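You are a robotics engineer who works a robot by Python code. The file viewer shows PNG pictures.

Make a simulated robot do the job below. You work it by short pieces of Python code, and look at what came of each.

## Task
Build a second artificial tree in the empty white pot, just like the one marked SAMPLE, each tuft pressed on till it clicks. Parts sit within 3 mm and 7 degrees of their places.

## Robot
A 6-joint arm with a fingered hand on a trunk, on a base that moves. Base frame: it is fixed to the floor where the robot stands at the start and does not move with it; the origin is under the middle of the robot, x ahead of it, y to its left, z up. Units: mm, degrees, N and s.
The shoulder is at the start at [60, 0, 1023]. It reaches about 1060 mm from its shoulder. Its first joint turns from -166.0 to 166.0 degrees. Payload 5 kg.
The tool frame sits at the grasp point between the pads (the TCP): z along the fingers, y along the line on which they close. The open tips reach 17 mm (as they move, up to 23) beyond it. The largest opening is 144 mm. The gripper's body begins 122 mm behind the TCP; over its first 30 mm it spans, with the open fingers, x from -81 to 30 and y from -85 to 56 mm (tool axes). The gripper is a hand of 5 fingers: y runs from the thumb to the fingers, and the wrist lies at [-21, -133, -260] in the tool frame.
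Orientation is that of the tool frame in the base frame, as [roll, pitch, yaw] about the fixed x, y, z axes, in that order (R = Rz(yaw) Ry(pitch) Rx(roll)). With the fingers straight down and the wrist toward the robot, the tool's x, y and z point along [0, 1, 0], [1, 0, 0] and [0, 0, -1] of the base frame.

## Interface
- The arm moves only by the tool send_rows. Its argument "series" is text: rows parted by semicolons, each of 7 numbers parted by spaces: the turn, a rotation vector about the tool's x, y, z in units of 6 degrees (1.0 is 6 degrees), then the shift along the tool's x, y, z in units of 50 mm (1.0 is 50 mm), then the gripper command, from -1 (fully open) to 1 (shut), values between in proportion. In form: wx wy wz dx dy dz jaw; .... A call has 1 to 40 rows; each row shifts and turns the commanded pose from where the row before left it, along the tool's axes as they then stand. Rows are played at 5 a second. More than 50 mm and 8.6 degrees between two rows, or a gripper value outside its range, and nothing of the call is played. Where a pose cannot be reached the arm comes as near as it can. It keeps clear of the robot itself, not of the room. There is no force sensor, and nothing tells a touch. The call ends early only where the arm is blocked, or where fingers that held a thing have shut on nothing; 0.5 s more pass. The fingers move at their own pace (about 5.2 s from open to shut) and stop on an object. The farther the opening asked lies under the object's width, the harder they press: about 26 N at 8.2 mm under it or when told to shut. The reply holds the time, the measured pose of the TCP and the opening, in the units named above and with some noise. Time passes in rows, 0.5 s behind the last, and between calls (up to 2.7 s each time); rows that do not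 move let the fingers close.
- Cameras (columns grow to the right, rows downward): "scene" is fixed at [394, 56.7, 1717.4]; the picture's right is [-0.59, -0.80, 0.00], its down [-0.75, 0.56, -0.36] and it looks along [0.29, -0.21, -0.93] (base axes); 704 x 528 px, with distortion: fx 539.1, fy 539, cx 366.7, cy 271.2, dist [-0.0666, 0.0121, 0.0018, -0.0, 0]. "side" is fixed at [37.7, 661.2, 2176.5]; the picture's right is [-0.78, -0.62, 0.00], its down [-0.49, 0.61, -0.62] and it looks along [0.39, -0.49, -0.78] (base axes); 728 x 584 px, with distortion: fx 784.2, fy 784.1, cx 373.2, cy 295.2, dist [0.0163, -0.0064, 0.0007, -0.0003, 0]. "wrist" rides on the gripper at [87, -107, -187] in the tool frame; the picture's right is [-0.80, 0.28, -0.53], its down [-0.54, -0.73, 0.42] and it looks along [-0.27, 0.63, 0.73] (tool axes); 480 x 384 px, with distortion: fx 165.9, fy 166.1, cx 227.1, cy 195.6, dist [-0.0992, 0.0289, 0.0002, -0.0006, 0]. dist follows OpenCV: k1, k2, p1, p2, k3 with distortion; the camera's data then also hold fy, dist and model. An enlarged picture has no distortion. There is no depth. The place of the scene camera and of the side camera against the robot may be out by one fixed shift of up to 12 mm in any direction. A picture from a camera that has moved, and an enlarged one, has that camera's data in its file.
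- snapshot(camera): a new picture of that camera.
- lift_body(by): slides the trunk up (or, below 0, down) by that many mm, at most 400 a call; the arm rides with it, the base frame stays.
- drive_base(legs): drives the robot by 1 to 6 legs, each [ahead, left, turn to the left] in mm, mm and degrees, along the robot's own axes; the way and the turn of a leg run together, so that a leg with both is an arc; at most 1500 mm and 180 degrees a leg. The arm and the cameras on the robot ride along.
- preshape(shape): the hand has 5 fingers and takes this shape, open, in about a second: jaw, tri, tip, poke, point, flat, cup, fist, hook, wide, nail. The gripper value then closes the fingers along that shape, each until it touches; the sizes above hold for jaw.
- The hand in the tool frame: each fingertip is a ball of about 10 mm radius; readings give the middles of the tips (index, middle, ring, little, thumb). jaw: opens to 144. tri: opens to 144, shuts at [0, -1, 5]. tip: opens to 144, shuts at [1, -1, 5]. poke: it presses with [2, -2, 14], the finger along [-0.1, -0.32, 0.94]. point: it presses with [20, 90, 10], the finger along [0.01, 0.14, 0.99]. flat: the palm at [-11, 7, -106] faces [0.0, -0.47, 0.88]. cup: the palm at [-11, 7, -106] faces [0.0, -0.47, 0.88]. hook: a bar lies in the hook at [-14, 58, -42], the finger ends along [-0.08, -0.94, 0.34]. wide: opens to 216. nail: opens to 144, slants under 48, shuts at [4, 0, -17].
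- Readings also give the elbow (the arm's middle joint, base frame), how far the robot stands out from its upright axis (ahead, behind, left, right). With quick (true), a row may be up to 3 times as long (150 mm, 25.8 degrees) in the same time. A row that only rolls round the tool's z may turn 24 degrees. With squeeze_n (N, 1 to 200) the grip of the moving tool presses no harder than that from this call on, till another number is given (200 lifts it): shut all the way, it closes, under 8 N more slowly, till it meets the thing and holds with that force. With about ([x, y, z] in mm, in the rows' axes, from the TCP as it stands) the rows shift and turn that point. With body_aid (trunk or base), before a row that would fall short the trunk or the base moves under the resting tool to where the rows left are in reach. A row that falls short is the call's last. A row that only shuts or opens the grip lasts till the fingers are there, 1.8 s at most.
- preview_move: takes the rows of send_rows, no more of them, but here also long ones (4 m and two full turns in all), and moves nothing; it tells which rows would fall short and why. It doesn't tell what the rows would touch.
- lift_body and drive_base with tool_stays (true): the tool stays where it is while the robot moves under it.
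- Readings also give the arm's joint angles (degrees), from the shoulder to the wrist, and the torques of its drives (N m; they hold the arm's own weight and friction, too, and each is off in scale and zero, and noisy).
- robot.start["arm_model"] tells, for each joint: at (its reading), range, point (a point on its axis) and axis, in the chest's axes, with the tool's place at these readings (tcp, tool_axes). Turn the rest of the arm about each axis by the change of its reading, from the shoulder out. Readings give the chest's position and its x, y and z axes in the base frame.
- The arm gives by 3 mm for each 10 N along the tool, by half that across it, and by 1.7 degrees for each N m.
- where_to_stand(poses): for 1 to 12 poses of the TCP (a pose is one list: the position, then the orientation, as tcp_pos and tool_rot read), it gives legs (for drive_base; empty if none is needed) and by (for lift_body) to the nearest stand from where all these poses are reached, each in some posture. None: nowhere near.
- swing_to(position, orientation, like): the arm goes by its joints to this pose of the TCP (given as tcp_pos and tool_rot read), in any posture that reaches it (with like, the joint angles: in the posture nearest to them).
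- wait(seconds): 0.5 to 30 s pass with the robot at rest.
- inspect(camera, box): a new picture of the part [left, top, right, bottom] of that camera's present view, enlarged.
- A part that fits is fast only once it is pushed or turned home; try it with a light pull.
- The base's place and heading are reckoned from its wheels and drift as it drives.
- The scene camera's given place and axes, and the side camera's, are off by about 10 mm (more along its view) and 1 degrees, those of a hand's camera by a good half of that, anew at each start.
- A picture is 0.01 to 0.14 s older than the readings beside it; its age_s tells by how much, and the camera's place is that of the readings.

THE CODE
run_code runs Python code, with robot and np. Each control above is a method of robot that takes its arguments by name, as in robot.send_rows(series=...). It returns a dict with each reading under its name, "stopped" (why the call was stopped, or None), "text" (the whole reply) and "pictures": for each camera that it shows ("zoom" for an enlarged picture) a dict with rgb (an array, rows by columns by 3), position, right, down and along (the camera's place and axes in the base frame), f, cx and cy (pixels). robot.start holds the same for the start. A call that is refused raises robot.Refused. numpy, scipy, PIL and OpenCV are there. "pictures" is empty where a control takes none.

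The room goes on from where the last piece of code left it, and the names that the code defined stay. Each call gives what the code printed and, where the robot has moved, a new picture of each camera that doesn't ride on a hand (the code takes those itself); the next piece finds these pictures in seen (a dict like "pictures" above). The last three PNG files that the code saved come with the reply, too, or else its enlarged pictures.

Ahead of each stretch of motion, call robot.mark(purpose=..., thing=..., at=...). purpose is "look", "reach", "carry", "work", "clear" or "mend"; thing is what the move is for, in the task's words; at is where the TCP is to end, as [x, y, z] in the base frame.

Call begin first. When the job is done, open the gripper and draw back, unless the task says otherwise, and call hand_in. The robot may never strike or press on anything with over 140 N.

Request:
begin()

```text
The code runs in /workdir/runs/start0.
time: 0.0
tcp_pos: [387.7, -213.5, 1006.0]
tool_rot: [179.9, 0.0, 89.9]
opening: 143.8
shape: jaw
fingertips: [[9.3, 80.6, 4.6], [-15.4, 82.2, 5.6], [-39.1, 82.8, 0.5], [-60.6, 79.8, -25.9], [0.3, -82.8, 3.3]]
joint angles: [50.4, -21.7, 0.0, 131.2, 20.6, 59.7, -85.0]
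joint torques: [0.49, -9.8, -0.39, -15.83, 1.89, -0.08, -0.09]
elbow: [-0.6, 72.7, 1367.0]
trunk travel left (down, up): [-432.0, 158.0]
robot x, y, heading: [-2.3, 2.0, 0.1]
stands out: [496.0, 319.0, 319.0, 319.0]
chest position: [-0.5, 0.1, 1022.9]
chest axes: [[1.0, 0.0, -0.0001], [0.0, 1.0, 0.0], [0.0001, 0.0, 1.0]]
at 0 s; pictures: scene, side
```

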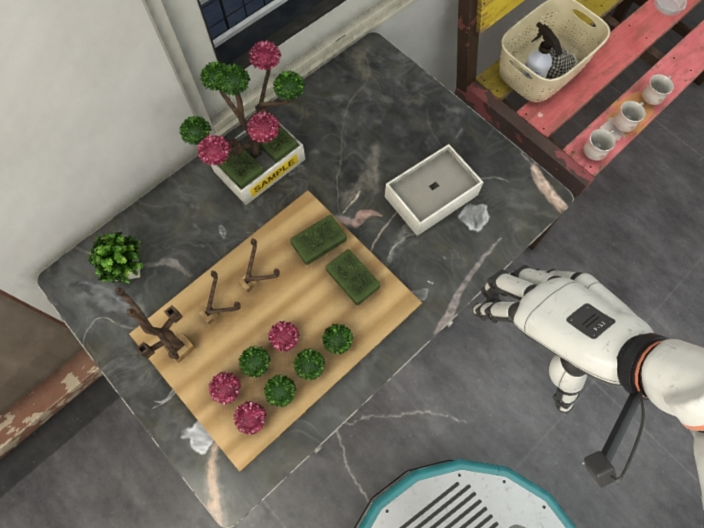

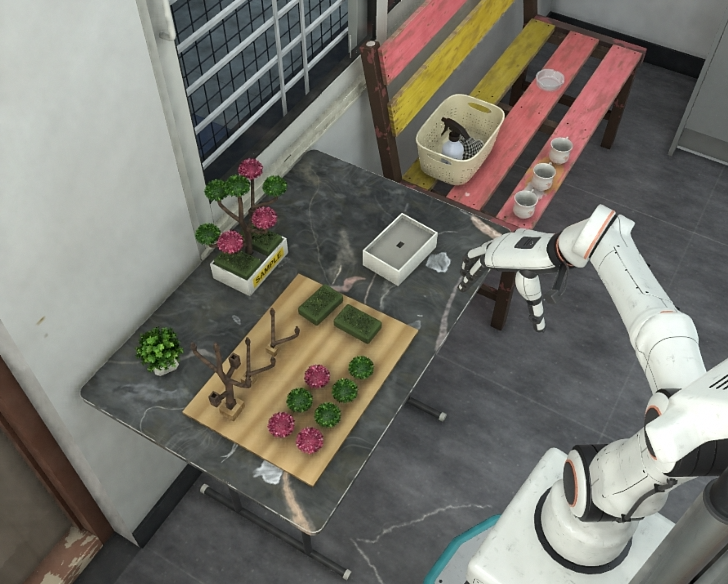

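```python
from PIL import Image
import cv2
print(robot.start.keys())
print(robot.start['arm_model'])
print(robot.start['text'])
for k,v in robot.start['pictures'].items():
    print(k,{a:b for a,b in v.items() if a!='rgb'})
def insp(cam,box,name):
    r=robot.inspect(camera=cam,box=box)
    p=r['pictures']['zoom']
    Image.fromarray(p['rgb']).save(name+'.png')
    print(name,p['rgb'].shape,{a:b for a,b in p.items() if a!='rgb'})
    return p
Z={}
Z['s_sample']=insp('scene',[160,25,340,215],'s_sample')
Z['d_sample']=insp('side',[175,145,325,305],'d_sample')
Z['s_parts']=insp('scene',[100,220,300,380],'s_parts')
```

```text
dict_keys(['stopped', 'text', 'time', 'tcp_pos', 'tool_rot', 'opening', 'shape', 'fingertips', 'joint angles', 'joint torques', 'elbow', 'trunk travel left (down, up)', 'robot x, y, heading', 'stands out', 'chest position', 'chest axes', 'pictures', 'arm_model'])
{'at': [50.43, -21.72, 0.0, 131.23, 20.57, 59.73, -85.05], 'range': [[-164.0, 164.0], [-84.0, 118.0], [0.0, 0.0], [2.0, 147.0], [-164.0, 164.0], [-164.0, 164.0], [-172.0, 172.0]], 'point': [[59.9, 0.0, -171.4], [59.9, 0.0, 0.2], [34.9, 30.2, 98.8], [-0.3, 72.8, 343.3], [86.9, -32.6, 336.4], [254.4, -235.3, 243.2], [296.5, -235.3, 187.3]], 'axis': [[0.0001, 0.0, -1.0], [0.7708, 0.6371, 0.0001], [0.0, 0.0, 0.0], [0.7708, 0.6371, 0.0001], [0.6005, -0.7265, -0.334], [0.99, 0.0748, 0.1198], [0.6019, 0.0001, -0.7986]], 'slides': [False, False, False, False, False, False, False], 'tcp': [387.7, -214.0, -17.0], 'tool_axes': [[0.0, 1.0, 0.0001], [1.0, 0.0, 0.0001], [0.0001, 0.0001, -1.0]]}
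time: 0.0
tcp_pos: [387.7, -213.5, 1006.0]
tool_rot: [179.9, 0.0, 89.9]
opening: 143.8
shape: jaw
fingertips: [[9.3, 80.6, 4.6], [-15.4, 82.2, 5.6], [-39.1, 82.8, 0.5], [-60.6, 79.8, -25.9], [0.3, -82.8, 3.3]]
joint angles: [50.4, -21.7, 0.0, 131.2, 20.6, 59.7, -85.0]
joint torques: [0.49, -9.8, -0.39, -15.83, 1.89, -0.08, -0.09]
elbow: [-0.6, 72.7, 1367.0]
trunk travel left (down, up): [-432.0, 158.0]
robot x, y, heading: [-2.3, 2.0, 0.1]
stands out: [496.0, 319.0, 319.0, 319.0]
chest position: [-0.5, 0.1, 1022.9]
chest axes: [[1.0, 0.0, -0.0001], [0.0, 1.0, 0.0], [0.0001, 0.0, 1.0]]
scene {'position': array([ 394. ,   56.7, 1717.4]), 'right': array([-0.5949, -0.8038,  0.    ]), 'down': array([-0.7506,  0.5556, -0.3576]), 'along': array([ 0.2874, -0.2127, -0.9339]), 'f': 539.1, 'cx': 366.7, 'cy': 271.2, 'fy': 539.0, 'dist': array([-0.0666,  0.0121,  0.0018, -0.    ,  0.    ]), 'model': 'radial', 'age_s': 0.044}
wrist {'position': array([ 279.3, -126.1, 1192.6]), 'right': array([ 0.283 , -0.7965,  0.5344]), 'down': array([-0.7252, -0.5423, -0.4244]), 'along': array([ 0.6278, -0.2674, -0.7311]), 'f': 165.9, 'cx': 227.1, 'cy': 195.6, 'fy': 166.1, 'dist': array([-0.0992,  0.0289,  0.0002, -0.0006,  0.    ]), 'model': 'radial', 'age_s': 0.031}
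side {'position': array([  37.7,  661.2, 2176.5]), 'right': array([-0.7819, -0.6234,  0.    ]), 'down': array([-0.4886,  0.6128, -0.6211]), 'along': array([ 0.3872, -0.4857, -0.7837]), 'f': 784.2, 'cx': 373.2, 'cy': 295.2, 'fy': 784.1, 'dist': array([ 0.0163, -0.0064,  0.0007, -0.0003,  0.    ]), 'model': 'radial', 'age_s': 0.067}
s_sample (525, 704, 3) {'position': array([ 394. ,   56.7, 1717.4]), 'right': array([-0.5949, -0.8038,  0.    ]), 'down': array([-0.7506,  0.5556, -0.3576]), 'along': array([ 0.2874, -0.2127, -0.9339]), 'f': 1438.8, 'cx': 670.5, 'cy': 674.9, 'age_s': 0.044}
d_sample (581, 728, 3) {'position': array([  37.7,  661.2, 2176.5]), 'right': array([-0.7819, -0.6234,  0.    ]), 'down': array([-0.4886,  0.6128, -0.6211]), 'along': array([ 0.3872, -0.4857, -0.7837]), 'f': 2848.2, 'cx': 810.8, 'cy': 545.5, 'age_s': 0.067}
s_parts (525, 704, 3) {'position': array([ 394. ,   56.7, 1717.4]), 'right': array([-0.5949, -0.8038,  0.    ]), 'down': array([-0.7506,  0.5556, -0.3576]), 'along': array([ 0.2874, -0.2127, -0.9339]), 'f': 1737.8, 'cx': 897.2, 'cy': 168.5, 'age_s': 0.044}
at 0 s; pictures: s_sample.png, d_sample.png, s_parts.png
```

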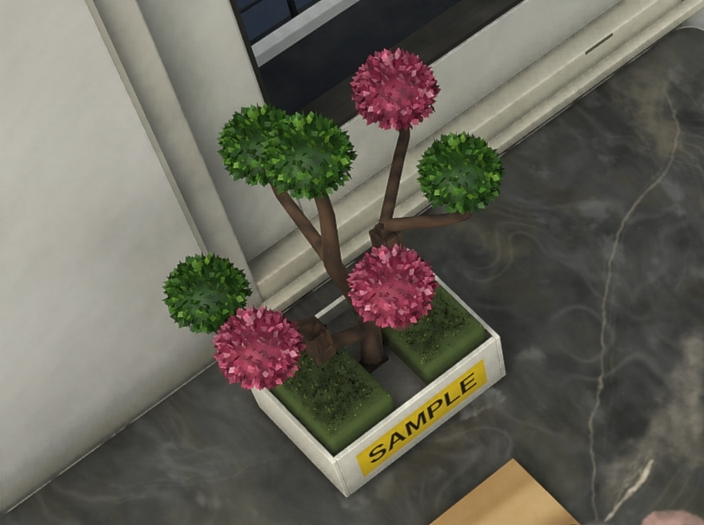

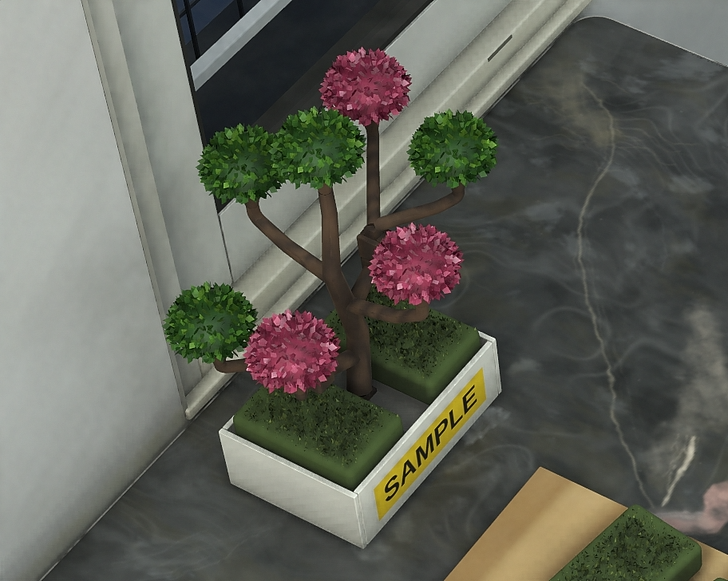

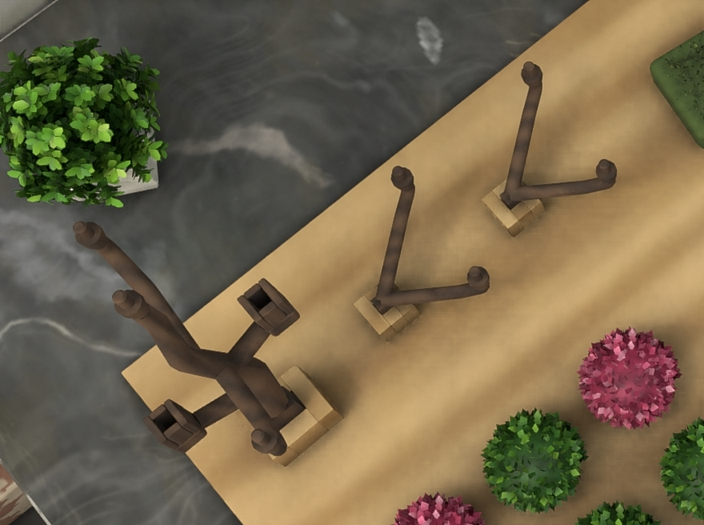

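```python
Z['d_parts']=insp('side',[180,295,320,430],'d_parts')
Z['d_trunk']=insp('side',[175,335,275,425],'d_trunk')
Z['s_trunk']=insp('scene',[105,280,205,370],'s_trunk')
```

```text
d_parts (581, 728, 3) {'position': array([  37.7,  661.2, 2176.5]), 'right': array([-0.7819, -0.6234,  0.    ]), 'down': array([-0.4886,  0.6128, -0.6211]), 'along': array([ 0.3872, -0.4857, -0.7837]), 'f': 3376.6, 'cx': 893.8, 'cy': 0.9, 'age_s': 0.067}
d_trunk (581, 728, 3) {'position': array([  37.7,  661.2, 2176.5]), 'right': array([-0.7819, -0.6234,  0.    ]), 'down': array([-0.4886,  0.6128, -0.6211]), 'along': array([ 0.3872, -0.4857, -0.7837]), 'f': 5066.3, 'cx': 1320.1, 'cy': -256.7, 'age_s': 0.067}
s_trunk (525, 704, 3) {'position': array([ 394. ,   56.7, 1717.4]), 'right': array([-0.5949, -0.8038,  0.    ]), 'down': array([-0.7506,  0.5556, -0.3576]), 'along': array([ 0.2874, -0.2127, -0.9339]), 'f': 3089.7, 'cx': 1580.8, 'cy': -49.8, 'age_s': 0.044}
at 0 s; pictures: d_parts.png, d_trunk.png, s_trunk.png
```

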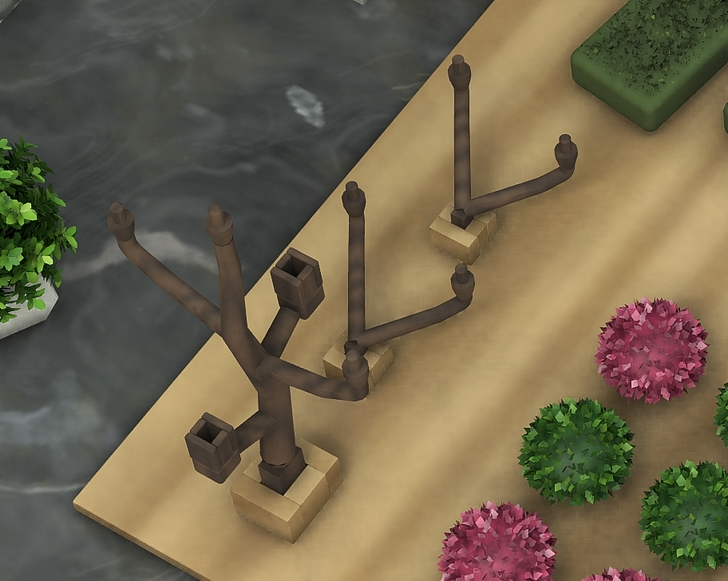

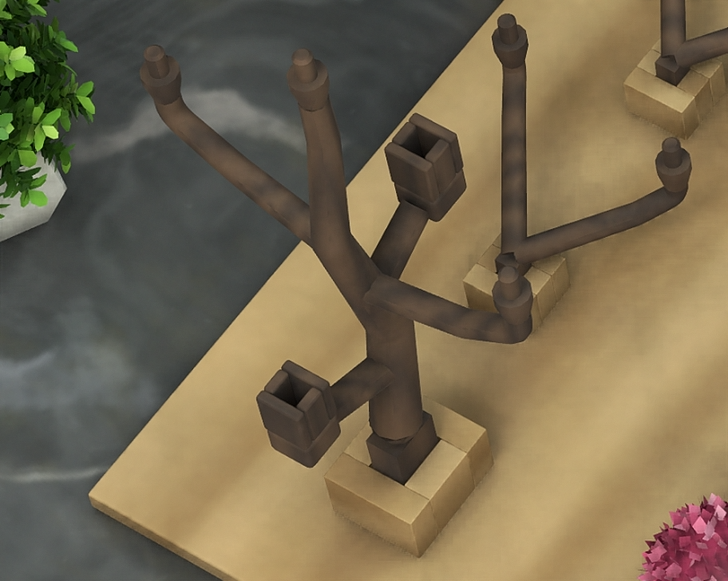

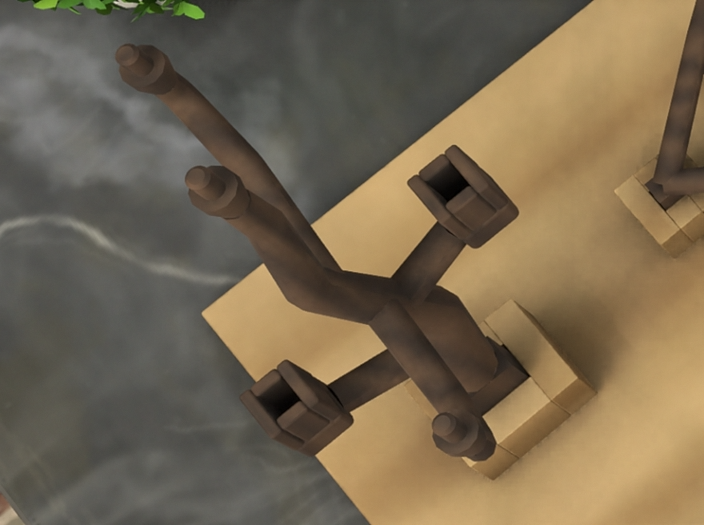

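```python
Z['d_pot']=insp('side',[350,205,450,290],'d_pot')
Z['s_pot']=insp('scene',[378,140,498,240],'s_pot')
w=robot.snapshot(camera='wrist')['pictures']['wrist']
Image.fromarray(w['rgb']).resize((960,768),Image.LANCZOS).save('w.png')
```

```text
d_pot (581, 728, 3) {'position': array([  37.7,  661.2, 2176.5]), 'right': array([-0.7819, -0.6234,  0.    ]), 'down': array([-0.4886,  0.6128, -0.6211]), 'along': array([ 0.3872, -0.4857, -0.7837]), 'f': 5362.9, 'cx': 180.4, 'cy': 616.7, 'age_s': 0.067}
s_pot (525, 704, 3) {'position': array([ 394. ,   56.7, 1717.4]), 'right': array([-0.5949, -0.8038,  0.    ]), 'down': array([-0.7506,  0.5556, -0.3576]), 'along': array([ 0.2874, -0.2127, -0.9339]), 'f': 2793.0, 'cx': -20.6, 'cy': 686.3, 'age_s': 0.044}
at 0 s; pictures: d_pot.png, s_pot.png, w.png
```

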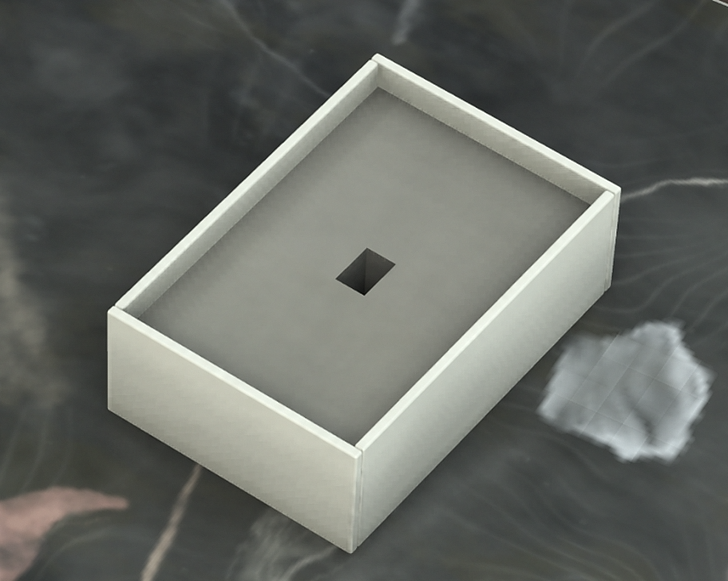

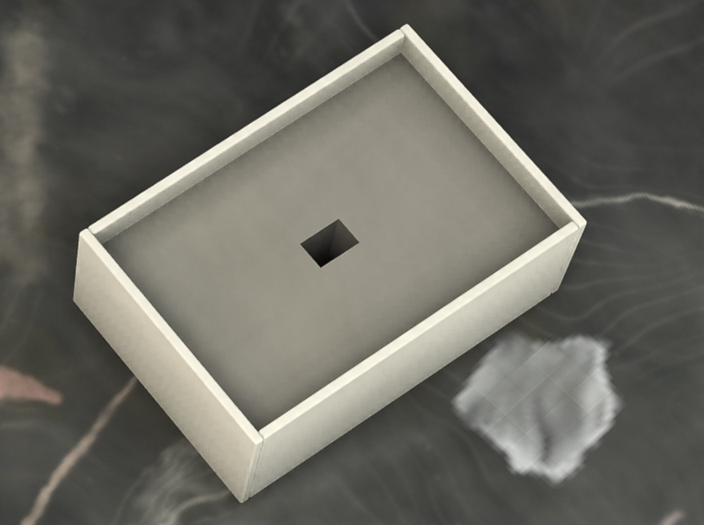

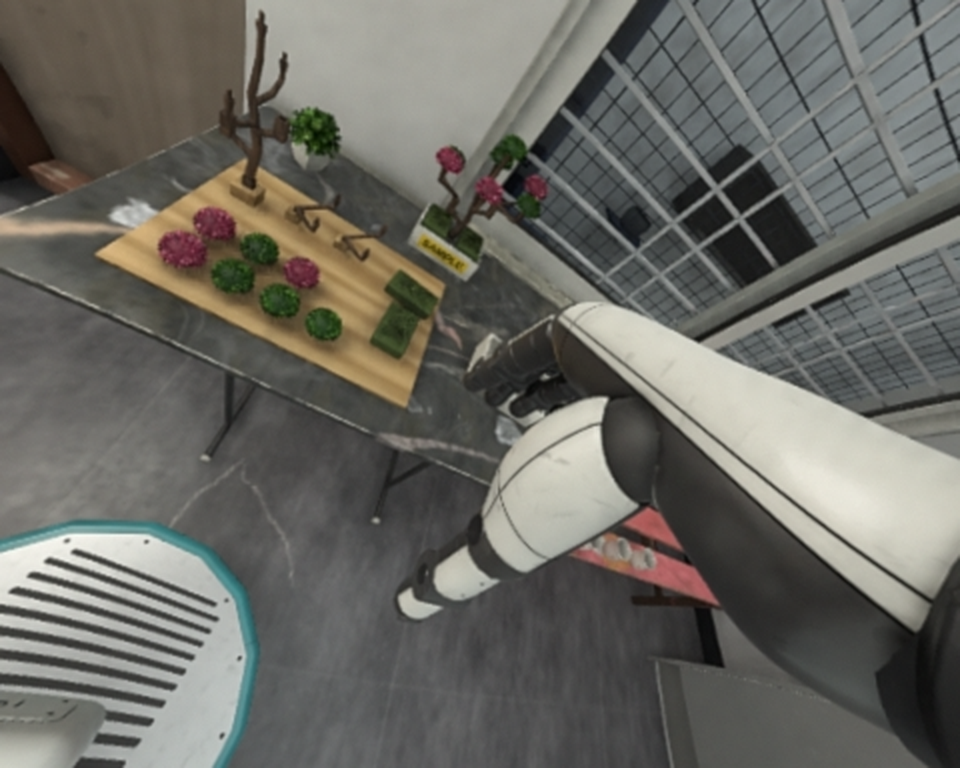

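```python
Z['d_tufts']=insp('side',[255,345,385,465],'d_tufts')
Z['s_tufts']=insp('scene',[195,310,365,445],'s_tufts')
Z['d_moss']=insp('side',[285,270,395,355],'d_moss')
```

```text
d_tufts (581, 728, 3) {'position': array([  37.7,  661.2, 2176.5]), 'right': array([-0.7819, -0.6234,  0.    ]), 'down': array([-0.4886,  0.6128, -0.6211]), 'along': array([ 0.3872, -0.4857, -0.7837]), 'f': 3801.5, 'cx': 621.4, 'cy': -241.3, 'age_s': 0.067}
s_tufts (525, 704, 3) {'position': array([ 394. ,   56.7, 1717.4]), 'right': array([-0.5949, -0.8038,  0.    ]), 'down': array([-0.7506,  0.5556, -0.3576]), 'along': array([ 0.2874, -0.2127, -0.9339]), 'f': 2065.8, 'cx': 688.1, 'cy': -148.8, 'age_s': 0.044}
d_moss (581, 728, 3) {'position': array([  37.7,  661.2, 2176.5]), 'right': array([-0.7819, -0.6234,  0.    ]), 'down': array([-0.4886,  0.6128, -0.6211]), 'along': array([ 0.3872, -0.4857, -0.7837]), 'f': 5193.3, 'cx': 583.7, 'cy': 176.0, 'age_s': 0.067}
at 0 s; pictures: d_tufts.png, s_tufts.png, d_moss.png
```

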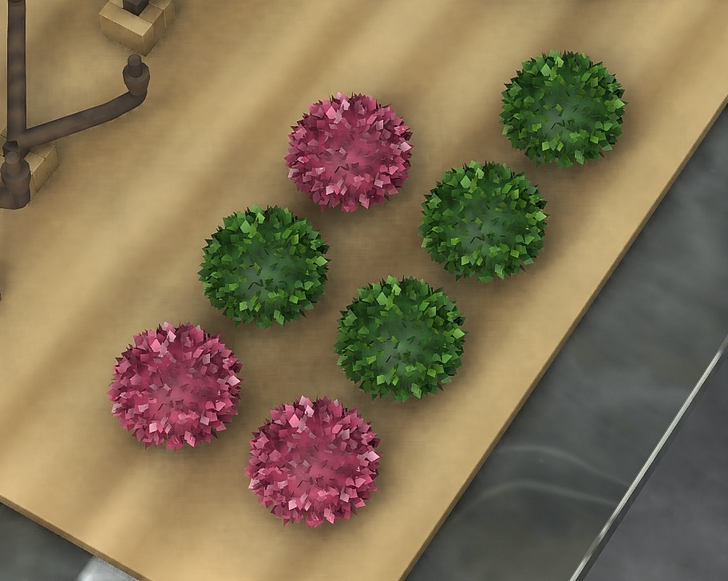

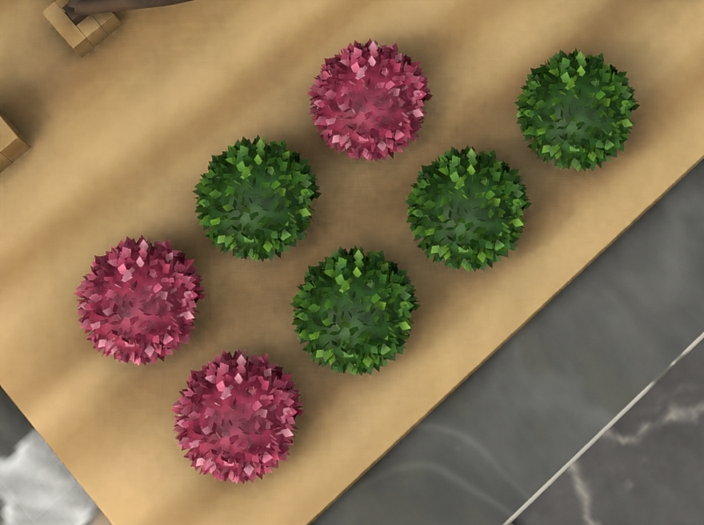

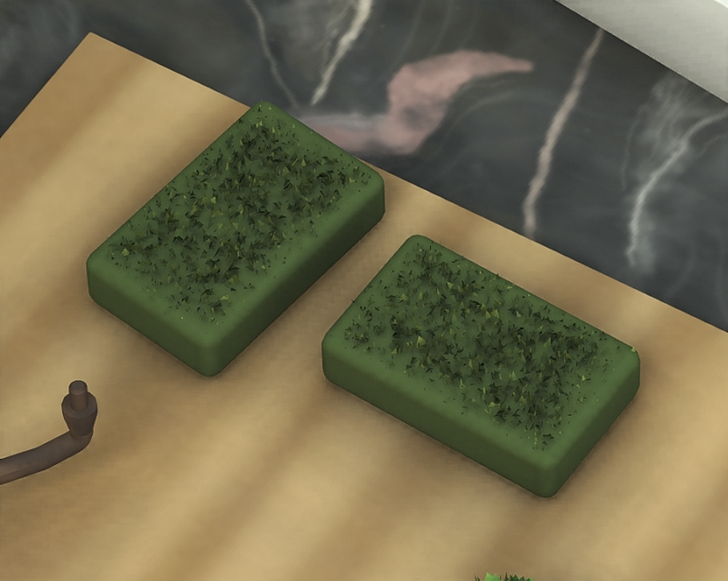

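```python
from scipy.spatial.transform import Rotation as Rot
from scipy.optimize import least_squares
np.set_printoptions(precision=2,suppress=True,linewidth=160)
def nrm(p,uv):
    uv=np.array(uv,float)
    if 'dist' in p:
        K=np.array([[p['f'],0,p['cx']],[0,p['fy'],p['cy']],[0,0,1]])
        return cv2.undistortPointsIter(uv.reshape(1,1,2),K,np.array(p['dist']),None,None,(3,100,1e-9)).ravel()
    return (uv-[p['cx'],p['cy']])/p['f']
def camR(p):
    R=np.array([p['right'],p['down'],p['along']]).T
    u,s,vt=np.linalg.svd(R); return u@vt
CAM0={k:(np.array(robot.start['pictures'][k]['position']),camR(robot.start['pictures'][k])) for k in ['scene','side']}
CAM=dict(CAM0)
def tri_rays(rays):
    A=np.zeros((3,3));b=np.zeros(3)
    for o,d in rays:
        d=d/np.linalg.norm(d);M=np.eye(3)-np.outer(d,d);A+=M;b+=M@o
    X=np.linalg.solve(A,b)
    return X,[np.linalg.norm(np.cross(X-o,d/np.linalg.norm(d))) for o,d in rays]
def ray(cam,n,C=None):
    o,R=(C or CAM)[cam]; return o,R@np.array([n[0],n[1],1])
def tri(ns,nd,C=None): return tri_rays([ray('scene',ns,C),ray('side',nd,C)])
F={}
def feat(name,zs,uvs,zd,uvd): F[name]=(nrm(Z[zs],uvs),nrm(Z[zd],uvd))
feat('pot_FL','s_pot',(80,233),'d_pot',(108,311))
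feat('pot_FR','s_pot',(406,24),'d_pot',(377,54))
feat('pot_NR','s_pot',(586,221),'d_pot',(620,188))
feat('pot_NL','s_pot',(257,444),'d_pot',(357,456))
feat('potb_NL','s_pot',(243,503),'d_pot',(353,553))
feat('potb_FL','s_pot',(74,300),'d_pot',(108,408))
feat('h_FL','s_pot',(301,244),'d_pot',(336,278))
feat('h_FR','s_pot',(339,219),'d_pot',(367,248))
feat('h_NR','s_pot',(359,242),'d_pot',(396,264))
feat('h_NL','s_pot',(321,268),'d_pot',(364,296))
feat('t_far','s_trunk',(126,55),'d_trunk',(153,52))
feat('t_top','s_trunk',(197,178),'d_trunk',(303,56))
feat('t_near','s_trunk',(444,425),'d_trunk',(508,274))
feat('t_sockR','s_trunk',(447,180),'d_trunk',(421,140))
feat('t_sockL','s_trunk',(279,396),'d_trunk',(294,387))
feat('board_FL','s_trunk',(202,314),'d_trunk',(89,495))
feat('b1_hi','s_parts',(529,68),'d_parts',(458,59))
feat('b1_lo','s_parts',(605,166),'d_parts',(565,139))
feat('b2_hi','s_parts',(398,172),'d_parts',(351,186))
feat('b2_lo','s_parts',(476,274),'d_parts',(461,268))
for k,(a,b) in F.items():
    X,e=tri(a,b);print(k,X,np.round(e,1))
for n,a,b in [('S_pinktop',(395,89),(366,86)),('S_gR',(460,173),(452,148)),('S_pinkN',(392,286),(416,263)),('S_gTop',(311,155),(319,148)),('S_gFar',(259,145),(241,163)),('S_gL',(206,293),(210,322)),('S_pinkL',(258,348),(294,351))]:
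    print(n,*tri(nrm(Z['s_sample'],a),nrm(Z['d_sample'],b)))
for n,a,b in [('NL',(335,460),(358,494)),('NR',(500,336),(496,339)),('NLb',(347,496),(362,547))]:
    print(n,*tri(nrm(Z['s_sample'],a),nrm(Z['d_sample'],b)))
Z['s_sampleL']=insp('scene',[175,105,292,193],'s_sampleL')
Z['d_sampleL']=insp('side',[185,205,300,297],'d_sampleL')
Z['d_sampleU']=insp('side',[190,150,305,242],'d_sampleU')
```

```text
pot_FL [ 818.27 -293.95  784.08] [10.9 10.9]
pot_FR [ 815.04 -447.83  791.2 ] [13.3 13.3]
pot_NR [ 694.17 -425.76  824.2 ] [13.3 13.3]
pot_NL [ 699.93 -281.71  807.84] [11.4 11.4]
potb_NL [ 699.89 -281.17  757.31] [11.1 11.1]
potb_FL [ 816.61 -291.42  736.34] [11.1 11.1]
h_FL [ 763.43 -355.09  787.81] [12.4 12.4]
h_FR [ 763.24 -373.06  788.22] [12.6 12.6]
h_NR [ 749.42 -371.16  791.5 ] [12.4 12.4]
h_NL [ 750.23 -353.84  789.14] [12.3 12.3]
t_far [836.29 206.85 951.01] [2.7 2.7]
t_top [771.14 198.57 997.69] [3.1 3.1]
t_near [707.18 191.   936.33] [4.2 4.2]
t_sockR [777.9  161.98 906.2 ] [3.6 3.6]
t_sockL [766.5  234.71 870.36] [2.9 2.9]
board_FL [854.95 265.99 753.92] [2.2 2.2]
b1_hi [853.18 -15.86 813.79] [6.5 6.5]
b1_lo [781.95 -18.13 803.72] [7.3 7.3]
b2_hi [839.52  76.4  817.59] [5.2 5.2]
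b2_lo [767.93  73.53 808.32] [6.4 6.4]
S_pinktop [1115.29 -233.32  918.61] [np.float64(3.6195876199157104), np.float64(3.619587619915367)]
S_gR [1039.51 -234.16  906.19] [np.float64(5.960913611934273), np.float64(5.960913611934143)]
S_pinkN [ 984.32 -143.49  910.71] [np.float64(5.627633247149779), np.float64(5.6276332471498955)]
S_gTop [1059.71 -142.91  964.92] [np.float64(3.2194530745945764), np.float64(3.2194530745945866)]
S_gFar [1122.03 -128.94  925.87] [np.float64(2.7767663797272544), np.float64(2.7767663797272415)]
S_gL [1069.32  -43.17  887.51] [np.float64(3.0628586350381917), np.float64(3.0628586350381393)]
S_pinkL [994.72 -46.33 908.87] [np.float64(3.7855889693291815), np.float64(3.785588969328966)]
NL [974.56 -58.59 777.  ] [np.float64(4.878382889731208), np.float64(4.878382889731736)]
NR [1007.09 -223.95  756.95] [np.float64(7.396948056251454), np.float64(7.396948056251473)]
NLb [975.66 -55.54 723.94] [np.float64(6.100483119247154), np.float64(6.100483119247154)]
s_sampleL (525, 704, 3) {'position': array([ 394. ,   56.7, 1717.4]), 'right': array([-0.59, -0.8 ,  0.  ]), 'down': array([-0.75,  0.56, -0.36]), 'along': array([ 0.29, -0.21, -0.93]), 'f': 3122.6, 'cx': 1133.0, 'cy': 979.4, 'age_s': 0.044}
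d_sampleL (581, 728, 3) {'position': array([  37.7,  661.2, 2176.5]), 'right': array([-0.78, -0.62,  0.  ]), 'down': array([-0.49,  0.61, -0.62]), 'along': array([ 0.39, -0.49, -0.78]), 'f': 4954.1, 'cx': 1188.7, 'cy': 569.7, 'age_s': 0.067}
d_sampleU (581, 728, 3) {'position': array([  37.7,  661.2, 2176.5]), 'right': array([-0.78, -0.62,  0.  ]), 'down': array([-0.49,  0.61, -0.62]), 'along': array([ 0.39, -0.49, -0.78]), 'f': 4954.1, 'cx': 1157.3, 'cy': 916.9, 'age_s': 0.067}
at 0 s; pictures: s_sampleL.png, d_sampleL.png, d_sampleU.png
```

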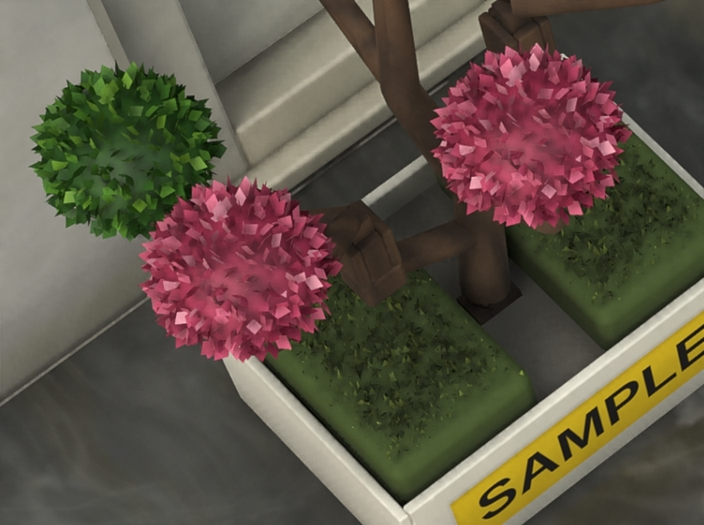

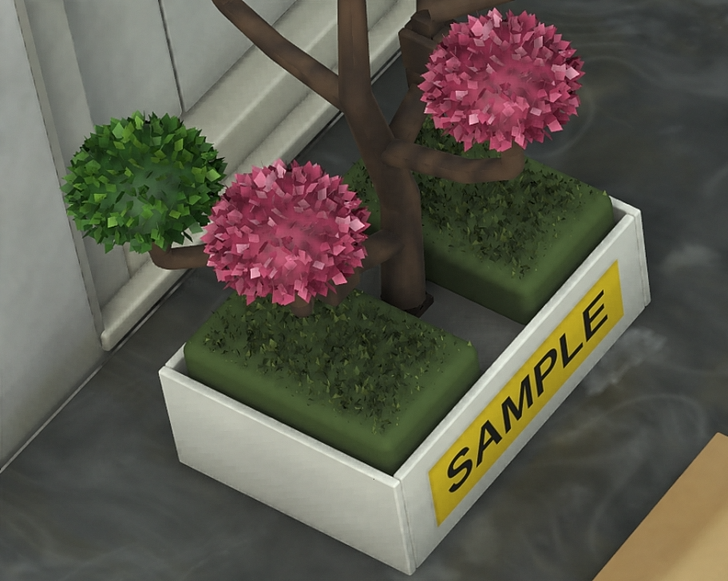

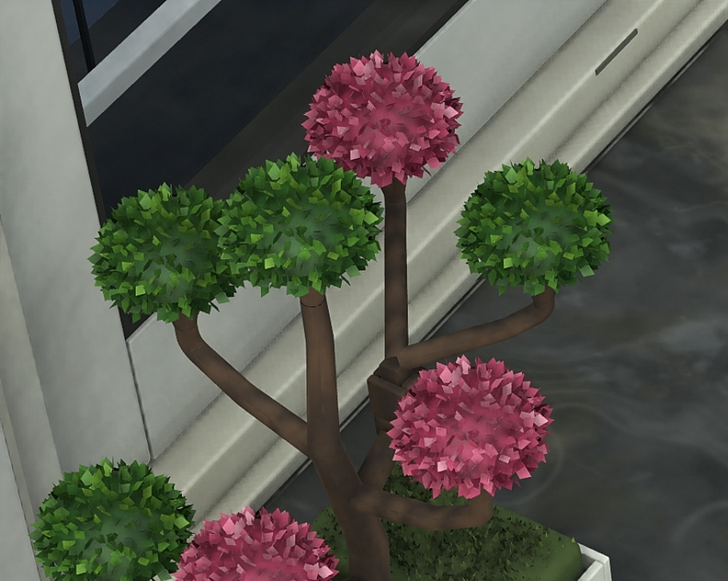

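```python
import time
def zoom(cam,box):
    return robot.inspect(camera=cam,box=[int(round(b)) for b in box])['pictures']['zoom']
def mosaic(cam,s=4):
    p0=robot.start['pictures'][cam];H,W=p0['rgb'].shape[:2]
    f=p0['f']*s;cx=p0['cx']*s+60;cy=p0['cy']*s+60
    acc=np.zeros((H*s+120,W*s+120,3));wt=np.zeros(acc.shape[:2])
    n=5
    for i in range(n):
        for j in range(n):
            x0=i*(W-W/s)/(n-1);y0=j*(H-H/s)/(n-1)
            p=zoom(cam,[x0,y0,x0+W/s,y0+H/s])
            k=f/p['f'];M=np.array([[k,0,cx-k*p['cx']],[0,k,cy-k*p['cy']]])
            h,w=p['rgb'].shape[:2]
            m=np.outer(np.hanning(h),np.hanning(w))+1e-4
            acc+=cv2.warpAffine(p['rgb']*m[...,None],M,(acc.shape[1],acc.shape[0]));wt+=cv2.warpAffine(m,M,(acc.shape[1],acc.shape[0]))
    return dict(rgb=np.clip(acc/np.maximum(wt,1e-9)[...,None],0,255).astype(np.uint8),f=f,cx=cx,cy=cy,cam=cam)
t=time.time()
MOS={c:mosaic(c) for c in ['scene','side']}
print(time.time()-t)
for c in MOS: Image.fromarray(MOS[c]['rgb']).save('mos_'+c+'.png')
```

```text
45.37071371078491
at 0 s; pictures: none, as the robot has not moved
```

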